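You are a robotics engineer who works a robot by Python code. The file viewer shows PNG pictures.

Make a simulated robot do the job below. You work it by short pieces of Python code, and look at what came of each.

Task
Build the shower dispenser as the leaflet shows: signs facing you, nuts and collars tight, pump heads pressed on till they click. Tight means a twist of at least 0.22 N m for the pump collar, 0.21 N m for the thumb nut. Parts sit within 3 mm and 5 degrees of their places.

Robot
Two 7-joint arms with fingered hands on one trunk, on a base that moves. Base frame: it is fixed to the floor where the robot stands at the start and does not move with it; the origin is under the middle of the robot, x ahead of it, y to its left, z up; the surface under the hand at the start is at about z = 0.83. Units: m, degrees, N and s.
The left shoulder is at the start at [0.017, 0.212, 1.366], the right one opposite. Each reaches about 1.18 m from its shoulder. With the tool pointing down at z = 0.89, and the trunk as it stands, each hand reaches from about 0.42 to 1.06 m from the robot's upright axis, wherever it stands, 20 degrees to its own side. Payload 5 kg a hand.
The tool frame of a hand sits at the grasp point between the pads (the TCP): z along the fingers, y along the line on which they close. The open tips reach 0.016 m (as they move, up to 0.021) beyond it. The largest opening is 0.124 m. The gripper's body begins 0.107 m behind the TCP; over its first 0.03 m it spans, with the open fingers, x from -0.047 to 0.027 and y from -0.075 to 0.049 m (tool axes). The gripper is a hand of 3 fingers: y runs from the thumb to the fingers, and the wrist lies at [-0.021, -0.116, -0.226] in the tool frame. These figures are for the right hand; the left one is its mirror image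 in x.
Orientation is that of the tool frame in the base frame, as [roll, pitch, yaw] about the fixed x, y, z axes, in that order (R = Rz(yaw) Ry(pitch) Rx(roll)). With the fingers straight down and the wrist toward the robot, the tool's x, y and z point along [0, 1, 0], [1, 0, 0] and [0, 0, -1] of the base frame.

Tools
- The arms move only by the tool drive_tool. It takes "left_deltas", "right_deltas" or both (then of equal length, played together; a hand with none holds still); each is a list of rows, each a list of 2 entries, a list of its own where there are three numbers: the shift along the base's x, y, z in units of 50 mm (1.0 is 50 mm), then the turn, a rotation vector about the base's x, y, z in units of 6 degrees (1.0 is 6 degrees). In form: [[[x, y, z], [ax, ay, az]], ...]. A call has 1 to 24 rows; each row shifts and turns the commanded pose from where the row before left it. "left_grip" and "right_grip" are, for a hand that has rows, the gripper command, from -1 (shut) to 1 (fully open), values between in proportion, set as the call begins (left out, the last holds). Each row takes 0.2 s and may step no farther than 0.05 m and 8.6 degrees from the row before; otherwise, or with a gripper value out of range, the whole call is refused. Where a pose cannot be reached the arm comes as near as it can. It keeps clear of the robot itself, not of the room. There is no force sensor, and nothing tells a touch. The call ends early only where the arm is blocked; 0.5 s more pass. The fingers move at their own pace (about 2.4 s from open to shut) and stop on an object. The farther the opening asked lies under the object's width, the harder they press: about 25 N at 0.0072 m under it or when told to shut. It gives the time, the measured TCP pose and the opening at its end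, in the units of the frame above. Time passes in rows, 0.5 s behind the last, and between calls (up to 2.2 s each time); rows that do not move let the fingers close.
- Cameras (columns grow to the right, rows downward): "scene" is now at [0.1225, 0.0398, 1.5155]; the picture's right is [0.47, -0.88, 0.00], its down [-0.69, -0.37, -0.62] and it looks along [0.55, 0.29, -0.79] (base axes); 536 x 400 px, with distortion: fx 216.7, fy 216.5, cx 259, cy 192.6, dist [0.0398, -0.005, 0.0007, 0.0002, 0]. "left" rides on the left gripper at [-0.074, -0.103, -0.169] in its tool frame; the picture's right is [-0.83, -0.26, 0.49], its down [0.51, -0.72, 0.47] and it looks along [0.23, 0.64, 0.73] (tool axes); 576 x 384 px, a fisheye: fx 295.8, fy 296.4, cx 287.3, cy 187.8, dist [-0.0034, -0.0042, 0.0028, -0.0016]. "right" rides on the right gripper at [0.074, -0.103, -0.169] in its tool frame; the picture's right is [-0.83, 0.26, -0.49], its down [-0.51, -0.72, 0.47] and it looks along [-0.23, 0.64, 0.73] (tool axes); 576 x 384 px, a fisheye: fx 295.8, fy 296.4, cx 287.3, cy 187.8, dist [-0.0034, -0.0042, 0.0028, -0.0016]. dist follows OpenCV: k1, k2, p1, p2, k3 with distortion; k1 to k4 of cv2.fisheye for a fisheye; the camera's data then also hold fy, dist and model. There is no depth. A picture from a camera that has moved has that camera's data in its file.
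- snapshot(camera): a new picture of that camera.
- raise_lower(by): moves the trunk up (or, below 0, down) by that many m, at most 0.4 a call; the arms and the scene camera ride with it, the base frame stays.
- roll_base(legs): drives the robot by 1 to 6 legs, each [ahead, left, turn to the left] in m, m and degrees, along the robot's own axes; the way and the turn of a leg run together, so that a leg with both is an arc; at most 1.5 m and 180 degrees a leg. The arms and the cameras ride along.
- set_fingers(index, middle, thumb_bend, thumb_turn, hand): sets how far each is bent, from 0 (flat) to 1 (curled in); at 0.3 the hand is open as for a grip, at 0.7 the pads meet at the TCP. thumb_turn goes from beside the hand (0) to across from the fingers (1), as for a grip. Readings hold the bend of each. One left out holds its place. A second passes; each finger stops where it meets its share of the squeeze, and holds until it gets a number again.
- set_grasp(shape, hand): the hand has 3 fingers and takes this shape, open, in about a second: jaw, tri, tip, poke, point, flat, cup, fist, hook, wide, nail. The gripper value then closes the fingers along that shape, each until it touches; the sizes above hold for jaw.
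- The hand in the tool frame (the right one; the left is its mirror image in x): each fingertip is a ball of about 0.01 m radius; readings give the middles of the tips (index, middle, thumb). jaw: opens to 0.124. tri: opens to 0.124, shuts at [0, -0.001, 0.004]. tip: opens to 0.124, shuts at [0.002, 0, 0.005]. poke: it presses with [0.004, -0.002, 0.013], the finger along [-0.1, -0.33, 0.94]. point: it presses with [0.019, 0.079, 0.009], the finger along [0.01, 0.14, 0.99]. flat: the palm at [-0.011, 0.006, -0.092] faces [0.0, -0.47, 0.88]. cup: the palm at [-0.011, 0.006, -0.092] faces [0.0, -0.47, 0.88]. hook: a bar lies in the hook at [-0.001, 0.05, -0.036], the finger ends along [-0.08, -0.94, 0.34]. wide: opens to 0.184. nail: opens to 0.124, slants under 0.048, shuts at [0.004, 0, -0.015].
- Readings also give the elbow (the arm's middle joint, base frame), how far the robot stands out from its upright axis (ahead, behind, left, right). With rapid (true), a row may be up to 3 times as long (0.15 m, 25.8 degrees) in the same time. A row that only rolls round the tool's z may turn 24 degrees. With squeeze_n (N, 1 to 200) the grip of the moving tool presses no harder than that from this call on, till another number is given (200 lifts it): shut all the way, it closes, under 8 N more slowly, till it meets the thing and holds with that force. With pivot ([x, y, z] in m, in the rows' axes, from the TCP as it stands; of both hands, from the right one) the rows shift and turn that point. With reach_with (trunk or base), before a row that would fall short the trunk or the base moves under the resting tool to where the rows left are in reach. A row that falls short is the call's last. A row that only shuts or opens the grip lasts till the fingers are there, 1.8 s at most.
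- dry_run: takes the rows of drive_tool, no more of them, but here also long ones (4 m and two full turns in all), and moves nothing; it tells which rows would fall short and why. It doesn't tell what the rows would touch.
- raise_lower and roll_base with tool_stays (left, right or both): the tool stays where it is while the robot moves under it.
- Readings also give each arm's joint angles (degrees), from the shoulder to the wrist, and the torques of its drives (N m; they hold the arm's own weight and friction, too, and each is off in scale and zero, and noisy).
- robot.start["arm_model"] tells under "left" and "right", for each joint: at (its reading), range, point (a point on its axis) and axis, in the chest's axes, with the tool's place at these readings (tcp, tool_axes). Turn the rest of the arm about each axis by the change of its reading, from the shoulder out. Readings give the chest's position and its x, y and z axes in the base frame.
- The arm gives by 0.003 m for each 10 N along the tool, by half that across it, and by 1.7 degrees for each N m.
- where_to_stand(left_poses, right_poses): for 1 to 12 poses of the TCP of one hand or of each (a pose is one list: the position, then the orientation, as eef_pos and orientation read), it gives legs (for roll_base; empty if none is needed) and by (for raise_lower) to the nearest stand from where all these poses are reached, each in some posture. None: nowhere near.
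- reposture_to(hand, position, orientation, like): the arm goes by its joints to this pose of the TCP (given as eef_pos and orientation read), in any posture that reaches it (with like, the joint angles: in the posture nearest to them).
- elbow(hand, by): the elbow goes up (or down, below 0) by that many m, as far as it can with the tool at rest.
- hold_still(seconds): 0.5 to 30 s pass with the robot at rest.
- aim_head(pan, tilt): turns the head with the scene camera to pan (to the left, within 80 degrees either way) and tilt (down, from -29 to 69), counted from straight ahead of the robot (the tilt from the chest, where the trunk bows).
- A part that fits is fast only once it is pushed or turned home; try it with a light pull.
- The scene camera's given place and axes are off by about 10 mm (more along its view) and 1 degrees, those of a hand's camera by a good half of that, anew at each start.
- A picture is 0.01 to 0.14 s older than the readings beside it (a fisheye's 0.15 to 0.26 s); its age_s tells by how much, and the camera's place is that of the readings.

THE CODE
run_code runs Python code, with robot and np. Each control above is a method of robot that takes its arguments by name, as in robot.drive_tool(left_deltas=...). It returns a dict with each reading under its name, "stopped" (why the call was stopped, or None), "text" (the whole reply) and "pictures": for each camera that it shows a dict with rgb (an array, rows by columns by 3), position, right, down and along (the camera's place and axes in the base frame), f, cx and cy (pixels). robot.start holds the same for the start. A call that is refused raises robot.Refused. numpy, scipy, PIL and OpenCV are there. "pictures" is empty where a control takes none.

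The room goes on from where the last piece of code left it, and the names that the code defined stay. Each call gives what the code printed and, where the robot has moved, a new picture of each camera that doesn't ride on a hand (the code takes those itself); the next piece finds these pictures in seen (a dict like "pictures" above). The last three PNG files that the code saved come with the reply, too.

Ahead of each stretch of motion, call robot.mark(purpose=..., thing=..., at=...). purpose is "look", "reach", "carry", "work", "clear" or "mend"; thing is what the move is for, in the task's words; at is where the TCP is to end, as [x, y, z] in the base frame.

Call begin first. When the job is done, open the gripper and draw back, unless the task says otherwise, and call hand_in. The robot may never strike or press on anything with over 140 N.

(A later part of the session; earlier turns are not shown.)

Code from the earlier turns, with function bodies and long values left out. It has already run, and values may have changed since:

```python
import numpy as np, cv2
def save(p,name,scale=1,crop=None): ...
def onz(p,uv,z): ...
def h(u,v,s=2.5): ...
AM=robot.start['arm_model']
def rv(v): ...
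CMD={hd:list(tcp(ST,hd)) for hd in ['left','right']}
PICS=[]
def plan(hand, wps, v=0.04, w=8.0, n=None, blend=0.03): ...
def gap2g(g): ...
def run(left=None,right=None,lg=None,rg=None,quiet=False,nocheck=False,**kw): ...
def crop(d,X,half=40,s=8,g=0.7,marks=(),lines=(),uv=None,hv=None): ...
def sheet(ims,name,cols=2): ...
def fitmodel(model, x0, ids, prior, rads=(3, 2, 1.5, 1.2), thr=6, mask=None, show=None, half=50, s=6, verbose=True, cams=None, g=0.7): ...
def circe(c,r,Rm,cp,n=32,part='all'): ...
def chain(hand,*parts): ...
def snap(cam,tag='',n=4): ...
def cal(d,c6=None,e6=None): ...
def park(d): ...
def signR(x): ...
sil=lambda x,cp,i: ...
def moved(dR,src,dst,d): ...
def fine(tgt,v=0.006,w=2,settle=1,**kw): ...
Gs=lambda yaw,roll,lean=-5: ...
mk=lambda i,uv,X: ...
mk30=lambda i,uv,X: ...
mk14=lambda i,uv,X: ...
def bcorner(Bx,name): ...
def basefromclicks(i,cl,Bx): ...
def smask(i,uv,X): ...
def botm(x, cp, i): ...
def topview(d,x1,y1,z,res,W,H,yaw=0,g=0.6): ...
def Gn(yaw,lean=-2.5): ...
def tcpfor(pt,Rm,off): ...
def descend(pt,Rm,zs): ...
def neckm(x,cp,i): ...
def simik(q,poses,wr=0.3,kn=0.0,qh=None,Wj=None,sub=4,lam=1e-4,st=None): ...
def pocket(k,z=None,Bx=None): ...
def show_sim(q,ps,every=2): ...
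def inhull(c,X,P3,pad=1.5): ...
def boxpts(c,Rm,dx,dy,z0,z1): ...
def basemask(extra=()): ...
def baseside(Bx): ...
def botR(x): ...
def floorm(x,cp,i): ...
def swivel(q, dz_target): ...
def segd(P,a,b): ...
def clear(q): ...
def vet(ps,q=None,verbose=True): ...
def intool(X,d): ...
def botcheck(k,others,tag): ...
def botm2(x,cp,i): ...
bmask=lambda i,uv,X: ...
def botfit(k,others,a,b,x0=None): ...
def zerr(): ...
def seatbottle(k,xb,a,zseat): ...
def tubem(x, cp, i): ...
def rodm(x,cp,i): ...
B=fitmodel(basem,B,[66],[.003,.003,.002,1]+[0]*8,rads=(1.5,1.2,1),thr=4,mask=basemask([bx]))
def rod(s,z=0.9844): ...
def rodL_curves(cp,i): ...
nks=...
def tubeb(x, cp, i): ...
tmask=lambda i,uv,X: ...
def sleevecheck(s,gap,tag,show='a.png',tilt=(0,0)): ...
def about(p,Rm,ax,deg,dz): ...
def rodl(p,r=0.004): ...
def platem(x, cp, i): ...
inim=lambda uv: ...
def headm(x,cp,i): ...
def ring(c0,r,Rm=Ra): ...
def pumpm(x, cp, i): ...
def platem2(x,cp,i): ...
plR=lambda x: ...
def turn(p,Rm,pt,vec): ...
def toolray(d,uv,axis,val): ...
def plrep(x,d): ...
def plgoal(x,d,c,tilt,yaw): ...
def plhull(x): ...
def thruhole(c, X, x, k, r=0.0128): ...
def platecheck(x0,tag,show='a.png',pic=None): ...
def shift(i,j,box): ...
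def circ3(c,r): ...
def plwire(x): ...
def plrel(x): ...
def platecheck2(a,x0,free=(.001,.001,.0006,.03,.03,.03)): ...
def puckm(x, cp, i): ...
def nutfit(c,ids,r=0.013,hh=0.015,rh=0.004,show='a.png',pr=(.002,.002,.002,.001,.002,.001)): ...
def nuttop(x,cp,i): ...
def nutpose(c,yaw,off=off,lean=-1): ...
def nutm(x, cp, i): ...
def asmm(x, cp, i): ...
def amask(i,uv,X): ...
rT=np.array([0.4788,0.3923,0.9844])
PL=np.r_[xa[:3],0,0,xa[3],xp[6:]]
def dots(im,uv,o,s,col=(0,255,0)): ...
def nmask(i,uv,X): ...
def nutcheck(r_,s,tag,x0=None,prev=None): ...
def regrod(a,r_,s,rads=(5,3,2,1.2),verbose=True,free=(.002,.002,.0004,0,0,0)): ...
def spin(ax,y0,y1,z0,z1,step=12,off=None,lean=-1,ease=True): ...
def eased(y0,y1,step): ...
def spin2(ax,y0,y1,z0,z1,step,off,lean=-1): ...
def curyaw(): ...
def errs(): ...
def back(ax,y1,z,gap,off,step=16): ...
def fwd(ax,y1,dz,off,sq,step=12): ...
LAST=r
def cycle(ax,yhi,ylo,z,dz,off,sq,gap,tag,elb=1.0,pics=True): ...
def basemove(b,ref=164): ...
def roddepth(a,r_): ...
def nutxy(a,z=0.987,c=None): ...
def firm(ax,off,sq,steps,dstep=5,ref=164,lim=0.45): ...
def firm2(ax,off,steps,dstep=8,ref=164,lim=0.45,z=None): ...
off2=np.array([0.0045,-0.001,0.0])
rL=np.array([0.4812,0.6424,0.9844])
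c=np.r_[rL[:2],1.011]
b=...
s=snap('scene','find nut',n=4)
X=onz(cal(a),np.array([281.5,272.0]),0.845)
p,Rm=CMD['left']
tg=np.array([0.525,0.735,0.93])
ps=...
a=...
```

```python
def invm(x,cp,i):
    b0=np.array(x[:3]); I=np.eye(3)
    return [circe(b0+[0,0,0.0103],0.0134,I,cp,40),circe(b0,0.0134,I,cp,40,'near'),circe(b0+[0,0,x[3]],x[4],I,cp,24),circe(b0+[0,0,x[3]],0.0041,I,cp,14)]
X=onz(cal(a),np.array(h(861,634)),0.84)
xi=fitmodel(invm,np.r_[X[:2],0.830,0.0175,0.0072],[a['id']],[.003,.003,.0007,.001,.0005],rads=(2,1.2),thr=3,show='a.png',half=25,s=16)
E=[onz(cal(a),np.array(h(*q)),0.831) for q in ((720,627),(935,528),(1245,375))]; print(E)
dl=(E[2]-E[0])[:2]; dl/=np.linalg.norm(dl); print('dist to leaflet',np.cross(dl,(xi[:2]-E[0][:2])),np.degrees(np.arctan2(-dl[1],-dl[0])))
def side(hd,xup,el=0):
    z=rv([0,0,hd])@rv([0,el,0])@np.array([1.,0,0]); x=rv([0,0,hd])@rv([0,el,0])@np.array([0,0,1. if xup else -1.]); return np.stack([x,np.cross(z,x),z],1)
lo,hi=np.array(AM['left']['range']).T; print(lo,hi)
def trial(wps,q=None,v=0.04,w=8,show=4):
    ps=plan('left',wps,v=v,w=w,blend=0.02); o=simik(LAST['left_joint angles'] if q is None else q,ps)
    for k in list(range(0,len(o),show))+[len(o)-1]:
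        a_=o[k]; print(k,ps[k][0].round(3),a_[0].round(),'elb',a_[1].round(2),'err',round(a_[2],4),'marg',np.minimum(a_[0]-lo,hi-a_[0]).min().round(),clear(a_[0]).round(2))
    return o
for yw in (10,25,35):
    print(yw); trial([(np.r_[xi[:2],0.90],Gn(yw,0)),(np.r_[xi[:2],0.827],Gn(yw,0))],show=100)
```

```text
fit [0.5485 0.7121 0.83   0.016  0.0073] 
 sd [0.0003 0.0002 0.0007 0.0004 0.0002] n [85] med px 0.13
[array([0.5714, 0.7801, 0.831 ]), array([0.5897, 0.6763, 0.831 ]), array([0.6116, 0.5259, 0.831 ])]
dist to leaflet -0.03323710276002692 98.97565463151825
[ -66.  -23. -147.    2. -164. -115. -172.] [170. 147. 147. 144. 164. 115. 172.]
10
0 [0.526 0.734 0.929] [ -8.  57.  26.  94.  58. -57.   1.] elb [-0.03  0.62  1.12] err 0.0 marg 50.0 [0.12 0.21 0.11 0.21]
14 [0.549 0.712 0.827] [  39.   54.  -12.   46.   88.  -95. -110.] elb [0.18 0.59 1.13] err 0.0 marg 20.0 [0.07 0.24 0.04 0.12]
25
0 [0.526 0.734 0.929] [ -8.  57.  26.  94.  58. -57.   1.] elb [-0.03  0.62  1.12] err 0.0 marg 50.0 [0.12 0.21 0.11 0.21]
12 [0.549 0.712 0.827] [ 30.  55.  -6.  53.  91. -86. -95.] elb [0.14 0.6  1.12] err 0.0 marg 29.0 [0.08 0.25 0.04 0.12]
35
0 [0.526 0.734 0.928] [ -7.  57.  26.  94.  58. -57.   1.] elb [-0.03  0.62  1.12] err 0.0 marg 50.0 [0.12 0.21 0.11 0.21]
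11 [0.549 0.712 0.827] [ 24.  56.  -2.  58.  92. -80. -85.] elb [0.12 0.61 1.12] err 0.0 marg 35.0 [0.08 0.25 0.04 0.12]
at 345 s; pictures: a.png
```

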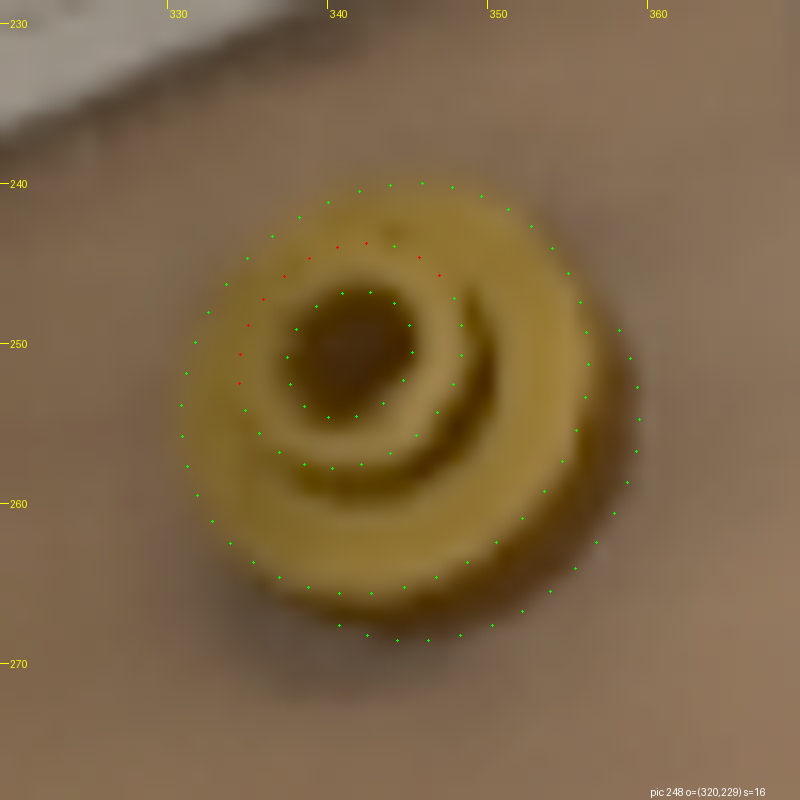

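```python
import inspect
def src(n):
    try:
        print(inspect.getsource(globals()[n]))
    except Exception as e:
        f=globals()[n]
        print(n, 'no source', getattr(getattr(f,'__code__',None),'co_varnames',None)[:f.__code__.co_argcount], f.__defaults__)
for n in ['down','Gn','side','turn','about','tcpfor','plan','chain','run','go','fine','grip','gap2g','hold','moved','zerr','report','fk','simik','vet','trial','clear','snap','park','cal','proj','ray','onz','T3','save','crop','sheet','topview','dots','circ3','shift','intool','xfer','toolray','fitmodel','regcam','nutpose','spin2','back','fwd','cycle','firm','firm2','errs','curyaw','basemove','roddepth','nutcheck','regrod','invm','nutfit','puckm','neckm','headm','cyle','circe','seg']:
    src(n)
print(CMD)
```

```text
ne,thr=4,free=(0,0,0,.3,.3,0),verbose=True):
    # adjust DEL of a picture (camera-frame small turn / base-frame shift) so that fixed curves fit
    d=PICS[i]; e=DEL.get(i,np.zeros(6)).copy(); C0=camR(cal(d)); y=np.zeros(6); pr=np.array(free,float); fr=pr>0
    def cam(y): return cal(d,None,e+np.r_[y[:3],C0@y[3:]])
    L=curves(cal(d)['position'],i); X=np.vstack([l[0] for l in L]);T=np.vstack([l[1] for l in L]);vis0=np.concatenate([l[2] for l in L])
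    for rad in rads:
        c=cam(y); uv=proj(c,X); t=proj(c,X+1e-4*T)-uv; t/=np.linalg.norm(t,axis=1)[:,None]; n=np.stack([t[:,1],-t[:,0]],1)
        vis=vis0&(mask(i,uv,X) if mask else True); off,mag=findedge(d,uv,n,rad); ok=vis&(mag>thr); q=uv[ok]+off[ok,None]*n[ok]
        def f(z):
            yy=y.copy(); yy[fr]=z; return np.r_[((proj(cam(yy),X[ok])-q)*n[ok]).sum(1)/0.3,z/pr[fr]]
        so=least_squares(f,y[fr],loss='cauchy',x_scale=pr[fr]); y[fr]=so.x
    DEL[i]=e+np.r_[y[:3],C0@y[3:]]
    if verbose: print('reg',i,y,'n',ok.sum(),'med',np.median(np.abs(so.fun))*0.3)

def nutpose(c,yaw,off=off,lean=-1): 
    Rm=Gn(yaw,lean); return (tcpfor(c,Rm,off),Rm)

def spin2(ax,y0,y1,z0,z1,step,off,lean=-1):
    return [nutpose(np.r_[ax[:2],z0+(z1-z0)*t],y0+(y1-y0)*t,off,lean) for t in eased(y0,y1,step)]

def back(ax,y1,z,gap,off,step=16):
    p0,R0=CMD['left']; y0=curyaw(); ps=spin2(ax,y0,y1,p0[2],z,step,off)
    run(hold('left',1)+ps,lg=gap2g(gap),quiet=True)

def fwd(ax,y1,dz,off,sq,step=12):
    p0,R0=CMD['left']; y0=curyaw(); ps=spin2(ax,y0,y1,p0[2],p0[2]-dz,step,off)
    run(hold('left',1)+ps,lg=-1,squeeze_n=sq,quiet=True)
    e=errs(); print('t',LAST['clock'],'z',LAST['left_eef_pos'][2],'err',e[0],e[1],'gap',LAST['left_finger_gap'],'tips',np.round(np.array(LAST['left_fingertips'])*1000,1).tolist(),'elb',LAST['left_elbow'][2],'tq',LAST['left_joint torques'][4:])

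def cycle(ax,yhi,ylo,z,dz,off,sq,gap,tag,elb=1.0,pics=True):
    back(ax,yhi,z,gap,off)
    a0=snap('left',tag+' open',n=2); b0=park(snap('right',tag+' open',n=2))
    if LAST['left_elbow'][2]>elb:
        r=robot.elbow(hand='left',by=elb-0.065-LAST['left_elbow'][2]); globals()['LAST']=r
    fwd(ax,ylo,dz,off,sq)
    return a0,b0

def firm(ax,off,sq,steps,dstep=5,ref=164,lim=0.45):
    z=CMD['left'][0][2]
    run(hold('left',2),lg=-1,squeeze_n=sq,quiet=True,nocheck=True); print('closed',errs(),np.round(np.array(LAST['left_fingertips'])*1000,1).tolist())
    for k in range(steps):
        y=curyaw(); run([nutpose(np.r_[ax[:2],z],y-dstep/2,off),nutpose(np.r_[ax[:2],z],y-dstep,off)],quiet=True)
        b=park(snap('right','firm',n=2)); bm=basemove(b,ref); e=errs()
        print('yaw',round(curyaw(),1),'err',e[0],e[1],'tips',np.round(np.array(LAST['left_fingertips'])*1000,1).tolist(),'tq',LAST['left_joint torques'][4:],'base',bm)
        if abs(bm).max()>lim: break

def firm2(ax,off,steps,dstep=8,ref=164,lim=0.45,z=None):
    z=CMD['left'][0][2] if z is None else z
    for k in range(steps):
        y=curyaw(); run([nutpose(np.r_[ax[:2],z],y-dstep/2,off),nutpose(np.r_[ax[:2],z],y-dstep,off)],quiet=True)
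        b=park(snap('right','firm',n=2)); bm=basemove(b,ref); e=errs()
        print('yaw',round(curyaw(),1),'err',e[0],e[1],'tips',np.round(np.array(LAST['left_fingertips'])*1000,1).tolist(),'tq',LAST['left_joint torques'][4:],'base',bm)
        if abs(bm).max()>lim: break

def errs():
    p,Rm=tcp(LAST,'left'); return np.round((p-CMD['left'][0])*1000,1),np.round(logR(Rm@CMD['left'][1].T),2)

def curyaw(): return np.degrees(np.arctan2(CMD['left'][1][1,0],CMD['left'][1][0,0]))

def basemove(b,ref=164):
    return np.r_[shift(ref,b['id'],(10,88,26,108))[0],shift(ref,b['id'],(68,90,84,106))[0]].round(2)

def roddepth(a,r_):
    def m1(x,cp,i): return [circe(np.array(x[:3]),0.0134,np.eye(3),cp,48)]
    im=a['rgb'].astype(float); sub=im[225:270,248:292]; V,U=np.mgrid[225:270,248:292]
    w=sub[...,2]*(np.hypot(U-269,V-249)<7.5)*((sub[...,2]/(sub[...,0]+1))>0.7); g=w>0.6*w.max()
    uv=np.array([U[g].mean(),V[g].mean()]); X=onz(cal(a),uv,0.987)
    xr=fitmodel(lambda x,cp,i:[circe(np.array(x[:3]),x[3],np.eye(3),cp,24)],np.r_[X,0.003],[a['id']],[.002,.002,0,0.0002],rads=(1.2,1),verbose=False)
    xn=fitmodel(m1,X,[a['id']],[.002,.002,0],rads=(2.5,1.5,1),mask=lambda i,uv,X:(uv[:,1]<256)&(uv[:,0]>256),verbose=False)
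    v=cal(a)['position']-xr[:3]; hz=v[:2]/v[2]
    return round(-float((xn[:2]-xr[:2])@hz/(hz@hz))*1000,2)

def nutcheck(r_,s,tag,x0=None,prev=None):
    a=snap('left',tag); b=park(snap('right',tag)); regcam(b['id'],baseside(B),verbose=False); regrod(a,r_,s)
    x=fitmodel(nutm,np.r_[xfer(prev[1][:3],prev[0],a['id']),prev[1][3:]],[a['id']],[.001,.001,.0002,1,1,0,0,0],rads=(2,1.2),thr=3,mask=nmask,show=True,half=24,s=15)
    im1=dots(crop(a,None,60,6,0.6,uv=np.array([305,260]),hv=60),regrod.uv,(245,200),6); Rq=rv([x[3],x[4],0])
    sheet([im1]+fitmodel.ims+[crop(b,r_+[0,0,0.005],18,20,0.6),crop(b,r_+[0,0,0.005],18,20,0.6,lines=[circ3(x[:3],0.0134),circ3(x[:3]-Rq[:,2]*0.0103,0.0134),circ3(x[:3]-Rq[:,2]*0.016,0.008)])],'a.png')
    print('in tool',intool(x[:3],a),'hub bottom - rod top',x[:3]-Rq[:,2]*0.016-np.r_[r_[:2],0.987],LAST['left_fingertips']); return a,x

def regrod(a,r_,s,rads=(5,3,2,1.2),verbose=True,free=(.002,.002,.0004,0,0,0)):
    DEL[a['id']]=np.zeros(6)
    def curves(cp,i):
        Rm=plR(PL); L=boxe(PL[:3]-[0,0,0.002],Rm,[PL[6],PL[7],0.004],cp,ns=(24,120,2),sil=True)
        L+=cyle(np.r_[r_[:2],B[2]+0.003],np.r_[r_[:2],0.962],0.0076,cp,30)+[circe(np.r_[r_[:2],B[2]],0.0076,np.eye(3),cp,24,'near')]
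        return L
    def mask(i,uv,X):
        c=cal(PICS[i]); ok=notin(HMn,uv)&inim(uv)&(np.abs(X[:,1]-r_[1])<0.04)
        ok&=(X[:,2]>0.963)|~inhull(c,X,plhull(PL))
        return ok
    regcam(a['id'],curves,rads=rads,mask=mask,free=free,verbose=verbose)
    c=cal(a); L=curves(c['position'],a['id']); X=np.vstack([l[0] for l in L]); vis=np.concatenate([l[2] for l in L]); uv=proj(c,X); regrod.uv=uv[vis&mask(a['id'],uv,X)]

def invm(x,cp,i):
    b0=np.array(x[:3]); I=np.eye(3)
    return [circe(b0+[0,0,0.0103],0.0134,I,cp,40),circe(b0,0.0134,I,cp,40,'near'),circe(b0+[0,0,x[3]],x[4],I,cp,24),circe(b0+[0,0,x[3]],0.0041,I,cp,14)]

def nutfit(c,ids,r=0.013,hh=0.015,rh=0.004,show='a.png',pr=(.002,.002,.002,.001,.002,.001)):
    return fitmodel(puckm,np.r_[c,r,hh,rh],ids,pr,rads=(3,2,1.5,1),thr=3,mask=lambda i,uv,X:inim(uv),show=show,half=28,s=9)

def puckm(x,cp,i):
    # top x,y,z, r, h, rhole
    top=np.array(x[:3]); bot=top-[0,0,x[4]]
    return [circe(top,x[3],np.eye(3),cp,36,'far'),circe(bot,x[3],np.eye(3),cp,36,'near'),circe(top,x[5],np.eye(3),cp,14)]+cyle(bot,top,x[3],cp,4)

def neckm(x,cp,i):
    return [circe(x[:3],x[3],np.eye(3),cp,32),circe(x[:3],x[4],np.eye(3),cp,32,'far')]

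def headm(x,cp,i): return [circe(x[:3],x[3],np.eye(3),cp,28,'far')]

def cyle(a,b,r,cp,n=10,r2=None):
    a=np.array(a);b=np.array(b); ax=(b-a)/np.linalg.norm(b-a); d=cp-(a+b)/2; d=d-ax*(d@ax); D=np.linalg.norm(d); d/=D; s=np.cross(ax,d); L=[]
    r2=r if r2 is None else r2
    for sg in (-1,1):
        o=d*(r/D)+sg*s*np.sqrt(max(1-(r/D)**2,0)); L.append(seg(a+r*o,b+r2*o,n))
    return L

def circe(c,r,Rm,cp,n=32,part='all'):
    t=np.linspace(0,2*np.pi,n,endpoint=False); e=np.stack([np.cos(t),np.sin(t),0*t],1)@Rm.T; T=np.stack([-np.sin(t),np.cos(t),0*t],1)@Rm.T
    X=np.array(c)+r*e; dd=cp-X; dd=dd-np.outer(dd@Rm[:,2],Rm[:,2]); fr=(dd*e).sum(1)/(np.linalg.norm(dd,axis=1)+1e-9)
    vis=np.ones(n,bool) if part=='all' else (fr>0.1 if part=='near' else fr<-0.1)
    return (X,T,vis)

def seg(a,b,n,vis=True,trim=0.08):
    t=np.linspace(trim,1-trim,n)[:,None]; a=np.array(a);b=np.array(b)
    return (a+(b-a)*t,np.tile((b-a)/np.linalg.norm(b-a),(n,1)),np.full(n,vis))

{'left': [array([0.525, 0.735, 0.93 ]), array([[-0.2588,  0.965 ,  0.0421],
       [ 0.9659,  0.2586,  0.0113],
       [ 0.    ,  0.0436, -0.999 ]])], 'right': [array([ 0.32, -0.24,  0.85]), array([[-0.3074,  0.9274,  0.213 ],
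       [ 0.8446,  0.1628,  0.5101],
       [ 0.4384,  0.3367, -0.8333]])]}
at 345 s; pictures: none, as the robot has not moved
```

```python
a=snap('left','nut2 inv'); sc=snap('scene','now'); b=park(snap('right','now'))
save(a,'a.png',2); save(sc,'b.png',2); save(b,'c.png',2)
print(LAST['text'])
print(xi, rL, rT, nks)
print(AM['left']['range'])
```

```text
pic 249 left nut2 inv
pic 250 scene now
pic 251 right now
clock: 345.1
left_eef_pos: [0.527, 0.7334, 0.932]
left_orientation: [177.2, 0.2, 104.7]
left_finger_gap: 0.043
left_shape: jaw
left_bend: [0.56, 0.56, 0.57, 1.0]
left_fingertips: [[-0.0081, 0.0317, 0.0054], [0.0147, 0.0324, 0.0043], [0.0001, -0.0338, 0.0035]]
left_joint angles: [-7.4, 56.1, 26.0, 95.0, 54.7, -57.6, 5.6]
left_joint torques: [11.65, 34.33, 16.81, 8.72, 0.1, 1.13, 0.26]
left_elbow: [-0.0286, 0.6161, 1.1156]
right_eef_pos: [0.3189, -0.2381, 0.8506]
right_orientation: [158.2, -26.1, 110.0]
right_finger_gap: 0.0287
right_shape: jaw
right_bend: [0.61, 0.6, 0.61, 1.0]
right_fingertips: [[0.0082, 0.0245, 0.0053], [-0.0149, 0.0241, 0.0055], [0.0002, -0.026, 0.0035]]
right_joint angles: [-14.3, 82.5, -40.7, 131.5, -70.4, -26.0, 147.2]
right_joint torques: [5.03, 20.43, 6.19, 14.48, -0.87, -0.73, 0.13]
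right_elbow: [0.0047, -0.6821, 1.2779]
left joints allow a turn about the tool's z of: [170.0, -100.0]
trunk travel left (down, up): [-0.549, 0.014]
robot x, y, heading: [0.0006, -0.0014, 0.0]
stands out: [0.6, 0.26, 0.789, 0.769]
chest position: [-0.0045, -0.0008, 1.37]
chest axes: [[0.9848, 0.0, -0.1739], [0.0, 1.0, 0.0], [0.1739, 0.0, 0.9848]]
head pan, tilt: [28.1, 51.8]
[0.5485 0.7121 0.83   0.016  0.0073] [0.4812 0.6424 0.9844] [0.4788 0.3923 0.9844] [array([0.4812, 0.5891, 0.9875, 0.0095, 0.0124]), array([0.48  , 0.5168, 0.9875, 0.0095, 0.0124]), array([0.4801, 0.4457, 0.9875, 0.0095, 0.0124])]
[[-66.0, 170.0], [-23.0, 147.0], [-147.0, 147.0], [2.0, 144.0], [-164.0, 164.0], [-115.0, 115.0], [-172.0, 172.0]]
at 345 s; pictures: a.png, b.png, c.png
```

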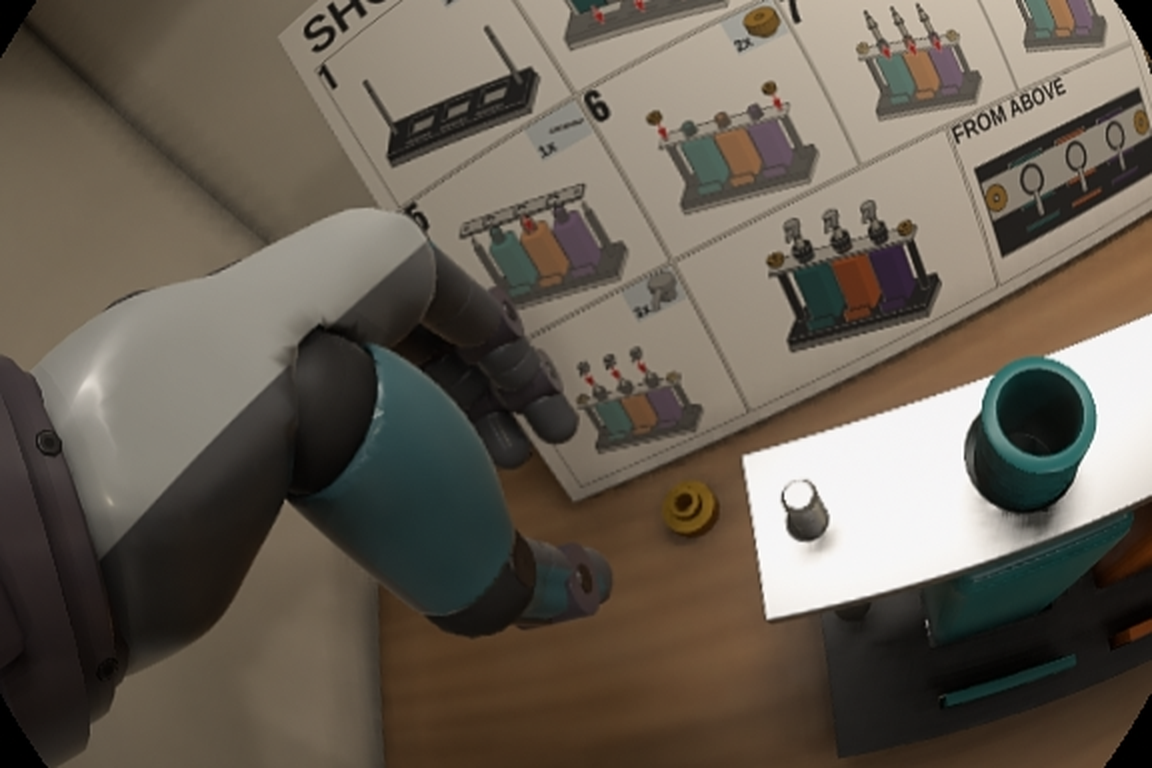

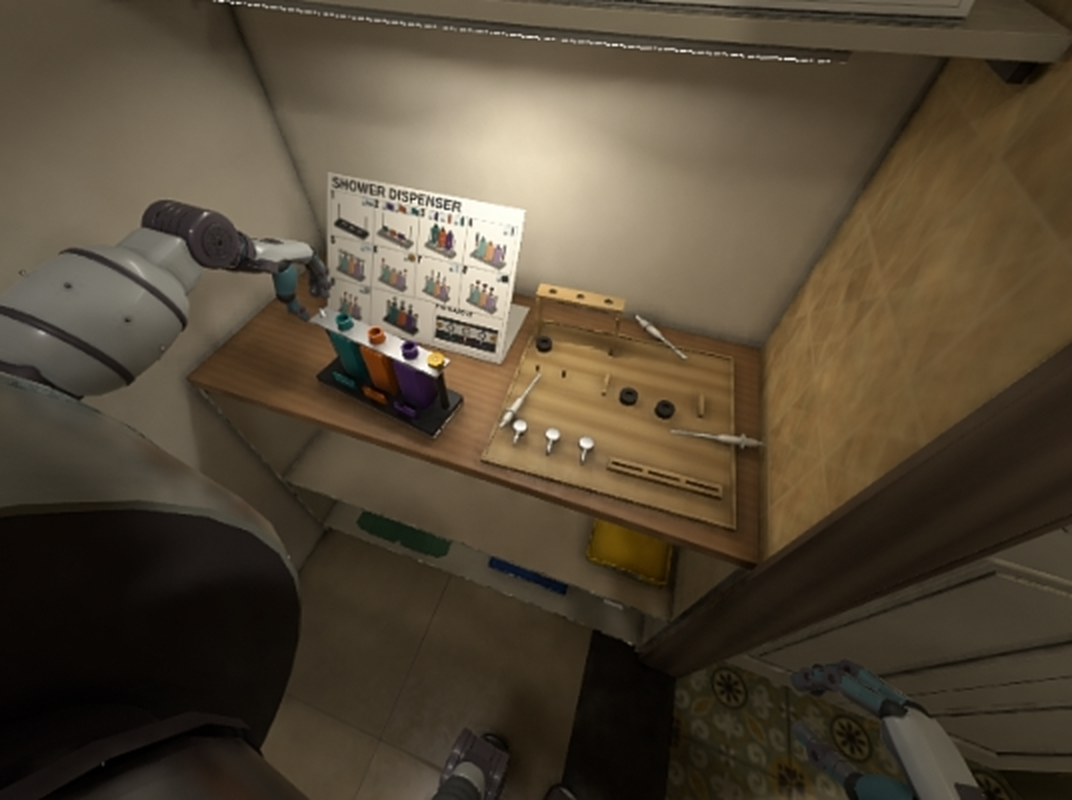

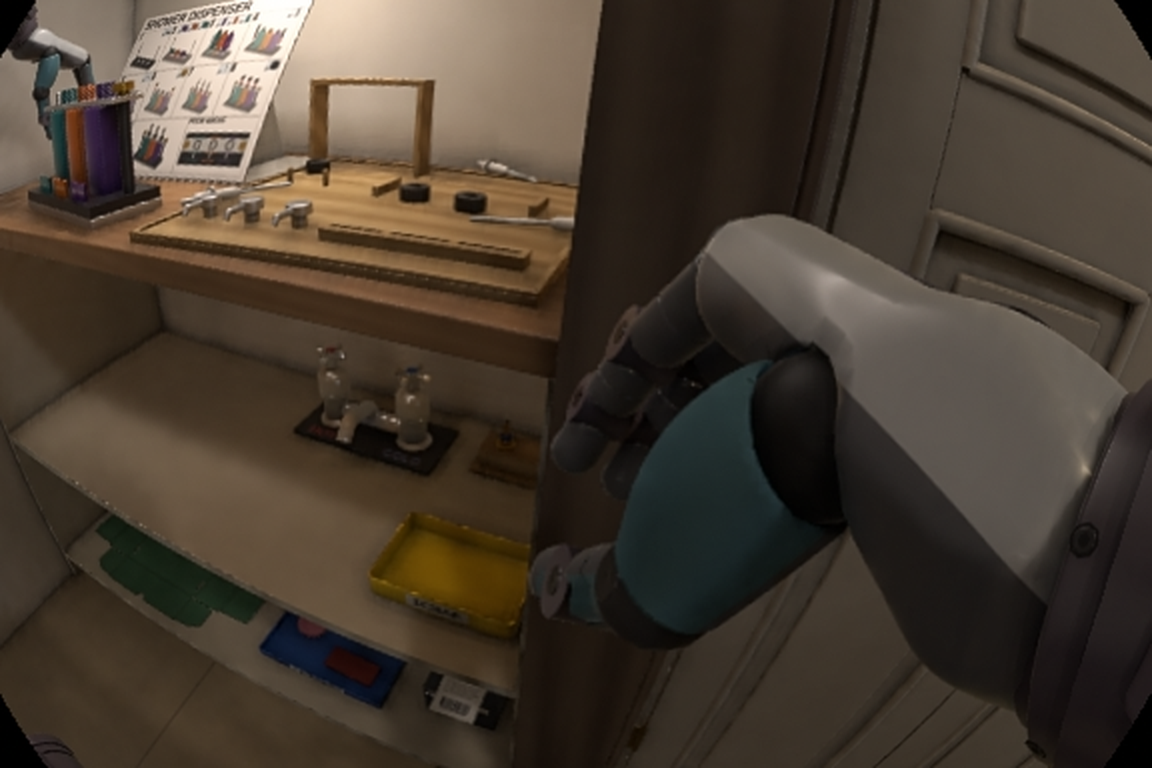

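```python
for i,d in PICS.items() if isinstance(PICS,dict) else enumerate(PICS):
    st=d['st']
    if d['cam']=='left' and st.get('left_shape') in('nail','tip'):
        print(i,d.get('tag'),st['left_shape'],st['left_finger_gap'],np.round(np.array(st['left_fingertips'])*1000,1).tolist(),st['left_bend'])
print(PL,B)
keep=list(CMD['left'])
nk=nks[0][:3]
Rg=Gn(20,0); pg=np.r_[xi[:2],0.8265]
o=trial([(np.r_[0.535,0.735,1.0],Gn(80,0)),(np.r_[0.53,0.725,0.95],Rg),(pg+[0,0,0.04],Rg),(pg,Rg)],show=5)
q=o[-1][0]; CMD['left']=[pg,Rg]
print('to neck')
o=trial([(pg+[-0.01,0.01,0.12],Rg),(np.r_[0.52,0.69,1.03],Gn(40,0)),(nk+[0,0,0.04],Gn(80,0)),(nk,Gn(80,0))],q=q,show=4)
q=o[-1][0]; CMD['left']=[nk,Gn(80,0)]
for nm,x1,x2 in(('B then A',True,False),('A then B',False,True)):
    print(nm); CMD['left']=[nk,Gn(80,0)]
    R1=side(0,x1); R2=side(0,x2); Rm_=rv([0,-90,0])@Gn(90,0)
    o=trial([(nk+[-0.02,0,0.05],Gn(80,0)),(nk+[-0.06,0,0.03],R1),(nk+[-0.04,0,0.005],R1),(nk+[0,0,0.005],R1),(nk+[0,0,0.05],R1),(nk+[0,0,0.07],Rm_),(nk+[0,0,0.05],R2),(nk+[0,0,0.005],R2),(nk+[-0.04,0,0.005],R2),(nk+[-0.03,0,0.06],R2),(nk+[0,0,0.04],Gn(130,-1))],q=q,show=5)
CMD['left']=keep
```

```text
131 over plate nail 0.1192 [[-1.4, 70.5, 2.8], [13.7, -4.3, -54.7], [-1.9, -70.9, 3.1]] [0.31, 0.92, 0.33, 0.97]
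133 over plate 2 nail 0.0359 [[-4.2, 28.4, -13.1], [12.8, -3.7, -60.6], [-2.8, -28.0, -15.7]] [0.7, 0.95, 0.49, 1.0]
135 over plate 3 nail 0.0614 [[-1.3, 41.0, -2.7], [13.6, -4.5, -57.3], [-1.3, -42.3, -5.1]] [0.53, 0.93, 0.45, 1.0]
137 over plate 4 nail 0.0543 [[-2.1, 35.5, -9.5], [13.6, -4.5, -57.3], [-0.6, -37.3, -11.6]] [0.59, 0.93, 0.43, 1.0]
139 nails down nail 0.0537 [[-2.1, 35.9, -10.4], [13.6, -4.5, -57.3], [-2.4, -37.7, -11.0]] [0.6, 0.93, 0.43, 1.0]
141 plate pinched nail 0.0345 [[-4.2, 27.6, -14.1], [13.2, -5.6, -61.8], [-3.2, -30.3, -16.2]] [0.7, 0.96, 0.5, 1.0]
143 plate lifted nail 0.0339 [[-3.5, 25.6, -14.5], [13.2, -3.2, -71.1], [-3.2, -28.6, -15.6]] [0.7, 1.0, 0.5, 1.0]
145 plate set nail 0.0514 [[-2.3, 34.4, -10.4], [12.3, -2.9, -64.1], [-0.7, -36.5, -12.5]] [0.61, 0.97, 0.43, 1.0]
146 plate pinched 2 nail 0.0351 [[-3.8, 26.6, -13.2], [12.4, -5.2, -60.8], [-3.4, -30.7, -15.0]] [0.7, 0.95, 0.5, 1.0]
148 plate lifted 2 nail 0.0332 [[-4.4, 25.5, -13.8], [12.8, -4.0, -70.6], [-3.1, -29.5, -16.3]] [0.7, 1.0, 0.5, 1.0]
150 plate leaned nail 0.0331 [[-4.4, 25.5, -13.8], [12.8, -4.0, -70.6], [-3.1, -29.5, -16.3]] [0.7, 1.0, 0.5, 1.0]
[ 0.48    0.5182  0.9684  0.      0.     -0.2311  0.0418  0.2777  0.072   0.0142  0.1251  0.0048] [ 0.48    0.5178  0.8575 -0.5397  0.2776  0.0981 -0.0118  0.0517  0.0719 -0.0479  0.0516  0.0055]
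0 [0.527 0.735 0.941] [ -8.  58.  26.  94.  59. -58.   1.] elb [-0.03  0.62  1.13] err 0.0 marg 50.0 [0.13 0.2  0.11 0.22]
5 [0.533 0.732 0.985] [  4.  66.  18.  81.  91. -70. -48.] elb [0.03 0.65 1.18] err 0.0 marg 45.0 [0.19 0.13 0.05 0.26]
10 [0.53  0.725 0.95 ] [ 27.  64.  -2.  63.  97. -93. -89.] elb [0.11 0.64 1.17] err 0.0 marg 22.0 [0.15 0.13 0.02 0.23]
14 [0.549 0.712 0.827] [  33.   55.   -8.   51.   91.  -89. -100.] elb [0.16 0.6  1.13] err 0.0 marg 26.0 [0.08 0.24 0.04 0.12]
to neck
0 [0.547 0.714 0.844] [ 32.  56.  -8.  53.  92. -90. -99.] elb [0.15 0.61 1.13] err 0.0 marg 25.0 [0.09 0.23 0.04 0.14]
4 [0.529 0.705 0.99 ] [ 19.  66.   5.  73.  99. -87. -76.] elb [0.08 0.65 1.19] err 0.0 marg 28.0 [0.18 0.1  0.04 0.26]
8 [0.499 0.636 1.029] [ -8.  62.  31. 100.  85. -73. -34.] elb [-0.02  0.64  1.16] err 0.0 marg 42.0 [0.2  0.14 0.1  0.29]
12 [0.481 0.589 0.988] [-14.  55.  32. 113.  67. -68.  -8.] elb [-0.06  0.61  1.12] err 0.0 marg 31.0 [0.17 0.2  0.12 0.26]
12 [0.481 0.589 0.988] [-14.  55.  32. 113.  67. -68.  -8.] elb [-0.06  0.61  1.12] err 0.0 marg 31.0 [0.17 0.2  0.12 0.26]
B then A
0 [0.474 0.589 1.005] [-15.  55.  35. 114.  68. -69.  -8.] elb [-0.07  0.62  1.12] err 0.0 marg 30.0 [0.19 0.2  0.12 0.28]
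5 [0.45  0.589 1.032] [-23.  43.  45. 123.  69. -56. -41.] elb [-0.14  0.56  1.08] err 0.0 marg 21.0 [0.23 0.29 0.17 0.29]
10 [0.436 0.589 1.025] [ -25.   30.   47.  120.   98.  -46. -107.] elb [-0.19  0.48  1.03] err 0.0 marg 24.0 [0.23 0.39 0.18 0.23]
15 [0.422 0.589 1.018] [ -15.   23.   51.  106.  119.  -72. -163.] elb [-0.14  0.42  0.97] err 0.0 marg 9.0 [0.22 0.44 0.11 0.16]
20 [0.481 0.589 1.04 ] [  -7.   25.   47.  101.  124.  -71. -157.] elb [-0.09  0.44  0.96] err 0.0 marg 15.0 [0.16 0.39 0.11 0.12]
25 [0.481 0.589 1.049] [  -4.   18.   46.   98.  139.  -64. -137.] elb [-0.07  0.38  0.93] err 0.0 marg 25.0 [0.15 0.45 0.14 0.07]
30 [0.481 0.589 1.057] [  -4.    9.   45.  103.  151.  -45. -116.] elb [-0.07  0.31  0.91] err 0.0 marg 13.0 [0.15 0.48 0.21 0.05]
35 [0.481 0.589 1.048] [ -6.   2.  41. 111. 161. -20. -98.] elb [-0.09  0.25  0.9 ] err 0.0 marg 3.0 [0.15 0.48 0.29 0.07]
40 [0.481 0.589 1.04 ] [ -9.   2.  36. 121. 164.  12. -69.] elb [-0.11  0.25  0.91] err 0.0 marg 0.0 [0.15 0.45 0.34 0.11]
45 [0.451 0.589 1.045] [-16.   8.  35. 127. 164.  22. -56.] elb [-0.17  0.29  0.93] err 0.0 marg 0.0 [0.18 0.45 0.34 0.15]
50 [0.463 0.589 1.039] [-64.  64.  44. 131. 164.  46. -26.] elb [-0.16  0.65  1.29] err 0.0 marg 0.0 [0.2  0.37 0.07 0.23]
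55 [0.475 0.589 1.031] [-64.  70.  39. 129. 164.  50. -53.] elb [-0.11  0.67  1.3 ] err 0.0484 marg 0.0 [0.18 0.37 0.06 0.21]
58 [0.481 0.589 1.028] [-64.  74.  36. 130. 164.  58. -68.] elb [-0.08  0.68  1.31] err 0.068 marg 0.0 [0.17 0.37 0.06 0.2 ]
A then B
0 [0.474 0.589 1.005] [-15.  55.  35. 114.  68. -70.  -8.] elb [-0.07  0.62  1.12] err 0.0 marg 30.0 [0.19 0.2  0.12 0.28]
5 [0.451 0.589 1.032] [-16.  37.  47. 119.  69. -63.   2.] elb [-0.12  0.52  1.02] err 0.0 marg 25.0 [0.22 0.3  0.17 0.27]
10 [0.438 0.589 1.026] [-11.  13.  52. 122.  66. -48.  15.] elb [-0.13  0.35  0.93] err 0.0 marg 22.0 [0.23 0.42 0.21 0.21]
15 [0.426 0.589 1.02 ] [ -1. -10.  56. 124.  58. -34.  29.] elb [-0.06  0.16  0.9 ] err 0.0 marg 13.0 [0.22 0.49 0.3  0.17]
20 [0.481 0.589 1.036] [ 12. -18.  58. 123.  46. -31.  35.] elb [0.05 0.09 0.9 ] err 0.0 marg 5.0 [0.15 0.44 0.34 0.12]
25 [0.481 0.589 1.047] [-17.  17.  28. 113.  58.  22.  21.] elb [-0.16  0.37  0.95] err 0.0 marg 31.0 [0.15 0.48 0.3  0.08]
30 [0.481 0.589 1.055] [-22.  33.  24. 104.  36.  43.  17.] elb [-0.17  0.49  1.02] err 0.0 marg 40.0 [0.15 0.48 0.23 0.06]
35 [0.481 0.589 1.051] [-26.  44.  25.  99.  16.  53.   5.] elb [-0.16  0.55  1.08] err 0.0 marg 40.0 [0.15 0.45 0.15 0.06]
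40 [0.481 0.589 1.042] [-34.  52.  30. 100.  -3.  52. -11.] elb [-0.16  0.6   1.14] err 0.0 marg 32.0 [0.16 0.41 0.11 0.11]
45 [0.445 0.589 1.003] [-41.  51.  34. 102. -14.  50. -22.] elb [-0.19  0.6   1.17] err 0.0 marg 25.0 [0.19 0.43 0.11 0.13]
50 [0.457 0.589 1.043] [-45.  47.  39. 117.  -5.  22.  -6.] elb [-0.22  0.58  1.17] err 0.0 marg 21.0 [0.21 0.41 0.14 0.19]
55 [0.466 0.589 1.038] [-37.  43.  36. 129.   8. -19.   7.] elb [-0.21  0.55  1.12] err 0.0 marg 15.0 [0.2  0.38 0.16 0.22]
60 [0.474 0.589 1.032] [-20.  45.  32. 132.  17. -62.  25.] elb [-0.12  0.56  1.07] err 0.0 marg 12.0 [0.2  0.29 0.17 0.27]
65 [0.481 0.589 1.028] [ -2.  48.  26. 124.  29. -92.  43.] elb [-0.02  0.58  1.06] err 0.0 marg 20.0 [0.2  0.2  0.17 0.26]
65 [0.481 0.589 1.028] [ -2.  48.  26. 124.  29. -92.  43.] elb [-0.02  0.58  1.06] err 0.0 marg 20.0 [0.2  0.2  0.17 0.26]
at 345 s; pictures: none, as the robot has not moved
```

```python
def evalpath(wps,q,start,v=0.04,w=8):
    keep=list(CMD['left']); CMD['left']=list(start)
    try: ps=plan('left',wps,v=v,w=w,blend=0.02)
    finally: CMD['left']=keep
    o=simik(q,ps,sub=2); Q=np.array([a[0] for a in o]); C=np.array([clear(a[0]) for a in o]); E=np.array([a[1] for a in o])
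    return dict(marg=np.minimum(Q-lo,hi-Q).min().round(),q6=np.abs(Q[:,5]).min().round(),elb=(E[:,2].min().round(2),E[:,2].max().round(2)),err=round(max(a[2] for a in o),3),cl=C.min(0).round(2),trav=np.abs(np.diff(Q,axis=0)).sum().round(),n=len(ps)),Q
q0=np.array([-14,55,32,113,67,-68,-8.])
q0=simik(q0,[(nks[0][:3],Gn(80,0))])[-1][0]
for k in (0,1):
  nk=nks[k][:3]
  qk=simik(q0,[(nk,Gn(80,0))],sub=8)[-1][0]
  for hd in (-50,-35,-20,20,35,50):
    for nm,x1,x2 in(('BA',True,False),('AB',False,True)):
        R1=side(hd,x1); R2=side(hd,x2); Rm_=rv([0,0,hd])@rv([0,-90,0])@Gn(90,0); d=R1[:,2]
        r_,Q=evalpath([(nk-0.02*d+[0,0,0.05],Gn(80,0)),(nk-0.06*d+[0,0,0.03],R1),(nk-0.04*d+[0,0,0.005],R1),(nk+[0,0,0.005],R1),(nk+[0,0,0.05],R1),(nk+[0,0,0.07],Rm_),(nk+[0,0,0.05],R2),(nk+[0,0,0.005],R2),(nk-0.04*d+[0,0,0.005],R2),(nk-0.03*d+[0,0,0.06],R2),(nk+[0,0,0.04],Gn(90,-1))],qk,(nk,Gn(80,0)))
        print(k,hd,nm,r_)
```

```text
0 -50 BA {'marg': np.float64(0.0), 'q6': np.float64(23.0), 'elb': (np.float64(0.99), np.float64(1.33)), 'err': np.float64(0.032), 'cl': array([ 0.11,  0.2 , -0.03,  0.01]), 'trav': np.float64(1236.0), 'n': 62}
0 -50 AB {'marg': np.float64(0.0), 'q6': np.float64(21.0), 'elb': (np.float64(0.91), np.float64(1.32)), 'err': np.float64(0.032), 'cl': array([ 0.09,  0.19, -0.01,  0.01]), 'trav': np.float64(1326.0), 'n': 63}
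0 -35 BA {'marg': np.float64(0.0), 'q6': np.float64(10.0), 'elb': (np.float64(0.95), np.float64(1.33)), 'err': np.float64(0.003), 'cl': array([ 0.12,  0.2 , -0.01,  0.01]), 'trav': np.float64(1171.0), 'n': 62}
0 -35 AB {'marg': np.float64(0.0), 'q6': np.float64(45.0), 'elb': (np.float64(0.89), np.float64(1.13)), 'err': np.float64(0.003), 'cl': array([0.11, 0.2 , 0.  , 0.01]), 'trav': np.float64(1124.0), 'n': 63}
0 -20 BA {'marg': np.float64(0.0), 'q6': np.float64(0.0), 'elb': (np.float64(0.93), np.float64(1.33)), 'err': np.float64(0.009), 'cl': array([0.13, 0.2 , 0.03, 0.03]), 'trav': np.float64(1216.0), 'n': 61}
0 -20 AB {'marg': np.float64(0.0), 'q6': np.float64(33.0), 'elb': (np.float64(0.89), np.float64(1.12)), 'err': np.float64(0.0), 'cl': array([0.13, 0.2 , 0.04, 0.03]), 'trav': np.float64(1040.0), 'n': 63}
0 20 BA {'marg': np.float64(0.0), 'q6': np.float64(1.0), 'elb': (np.float64(0.98), np.float64(1.32)), 'err': np.float64(0.077), 'cl': array([0.09, 0.2 , 0.06, 0.05]), 'trav': np.float64(1133.0), 'n': 62}
0 20 AB {'marg': np.float64(0.0), 'q6': np.float64(2.0), 'elb': (np.float64(0.89), np.float64(1.12)), 'err': np.float64(0.0), 'cl': array([0.09, 0.2 , 0.12, 0.05]), 'trav': np.float64(1125.0), 'n': 63}
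0 35 BA {'marg': np.float64(0.0), 'q6': np.float64(2.0), 'elb': (np.float64(0.89), np.float64(1.31)), 'err': np.float64(0.077), 'cl': array([0.04, 0.2 , 0.06, 0.03]), 'trav': np.float64(1066.0), 'n': 62}
0 35 AB {'marg': np.float64(0.0), 'q6': np.float64(1.0), 'elb': (np.float64(0.89), np.float64(1.12)), 'err': np.float64(0.0), 'cl': array([0.04, 0.2 , 0.12, 0.03]), 'trav': np.float64(1199.0), 'n': 63}
0 50 BA {'marg': np.float64(0.0), 'q6': np.float64(2.0), 'elb': (np.float64(0.89), np.float64(1.3)), 'err': np.float64(0.087), 'cl': array([-0.01,  0.2 ,  0.06,  0.01]), 'trav': np.float64(1179.0), 'n': 63}
0 50 AB {'marg': np.float64(0.0), 'q6': np.float64(0.0), 'elb': (np.float64(0.89), np.float64(1.12)), 'err': np.float64(0.0), 'cl': array([-0.  ,  0.2 ,  0.12,  0.01]), 'trav': np.float64(1221.0), 'n': 64}
1 -50 BA {'marg': np.float64(0.0), 'q6': np.float64(14.0), 'elb': (np.float64(0.97), np.float64(1.33)), 'err': np.float64(0.014), 'cl': array([0.05, 0.21, 0.04, 0.01]), 'trav': np.float64(1236.0), 'n': 62}
1 -50 AB {'marg': np.float64(0.0), 'q6': np.float64(25.0), 'elb': (np.float64(0.89), np.float64(1.25)), 'err': np.float64(0.016), 'cl': array([0.05, 0.21, 0.06, 0.01]), 'trav': np.float64(1250.0), 'n': 64}
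1 -35 BA {'marg': np.float64(0.0), 'q6': np.float64(2.0), 'elb': (np.float64(0.95), np.float64(1.33)), 'err': np.float64(0.003), 'cl': array([0.07, 0.21, 0.06, 0.02]), 'trav': np.float64(1235.0), 'n': 62}
1 -35 AB {'marg': np.float64(0.0), 'q6': np.float64(43.0), 'elb': (np.float64(0.89), np.float64(1.12)), 'err': np.float64(0.0), 'cl': array([0.07, 0.21, 0.07, 0.02]), 'trav': np.float64(1089.0), 'n': 63}
1 -20 BA {'marg': np.float64(0.0), 'q6': np.float64(3.0), 'elb': (np.float64(0.93), np.float64(1.31)), 'err': np.float64(0.075), 'cl': array([0.1 , 0.21, 0.06, 0.04]), 'trav': np.float64(1029.0), 'n': 61}
1 -20 AB {'marg': np.float64(4.0), 'q6': np.float64(28.0), 'elb': (np.float64(0.89), np.float64(1.12)), 'err': np.float64(0.0), 'cl': array([0.1 , 0.21, 0.11, 0.04]), 'trav': np.float64(1052.0), 'n': 63}
1 20 BA {'marg': np.float64(1.0), 'q6': np.float64(0.0), 'elb': (np.float64(0.91), np.float64(1.31)), 'err': np.float64(0.078), 'cl': array([0.1 , 0.21, 0.06, 0.06]), 'trav': np.float64(982.0), 'n': 62}
1 20 AB {'marg': np.float64(0.0), 'q6': np.float64(3.0), 'elb': (np.float64(0.9), np.float64(1.17)), 'err': np.float64(0.0), 'cl': array([0.1 , 0.21, 0.13, 0.06]), 'trav': np.float64(1253.0), 'n': 63}
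1 35 BA {'marg': np.float64(0.0), 'q6': np.float64(0.0), 'elb': (np.float64(0.9), np.float64(1.31)), 'err': np.float64(0.076), 'cl': array([0.07, 0.21, 0.06, 0.04]), 'trav': np.float64(1114.0), 'n': 62}
1 35 AB {'marg': np.float64(0.0), 'q6': np.float64(0.0), 'elb': (np.float64(0.9), np.float64(1.12)), 'err': np.float64(0.0), 'cl': array([0.07, 0.21, 0.13, 0.04]), 'trav': np.float64(1173.0), 'n': 63}
1 50 BA {'marg': np.float64(0.0), 'q6': np.float64(1.0), 'elb': (np.float64(0.9), np.float64(1.3)), 'err': np.float64(0.08), 'cl': array([0.05, 0.21, 0.06, 0.02]), 'trav': np.float64(1269.0), 'n': 63}
1 50 AB {'marg': np.float64(0.0), 'q6': np.float64(3.0), 'elb': (np.float64(0.89), np.float64(1.12)), 'err': np.float64(0.0), 'cl': array([0.05, 0.21, 0.13, 0.02]), 'trav': np.float64(1231.0), 'n': 64}
at 345 s; pictures: none, as the robot has not moved
```

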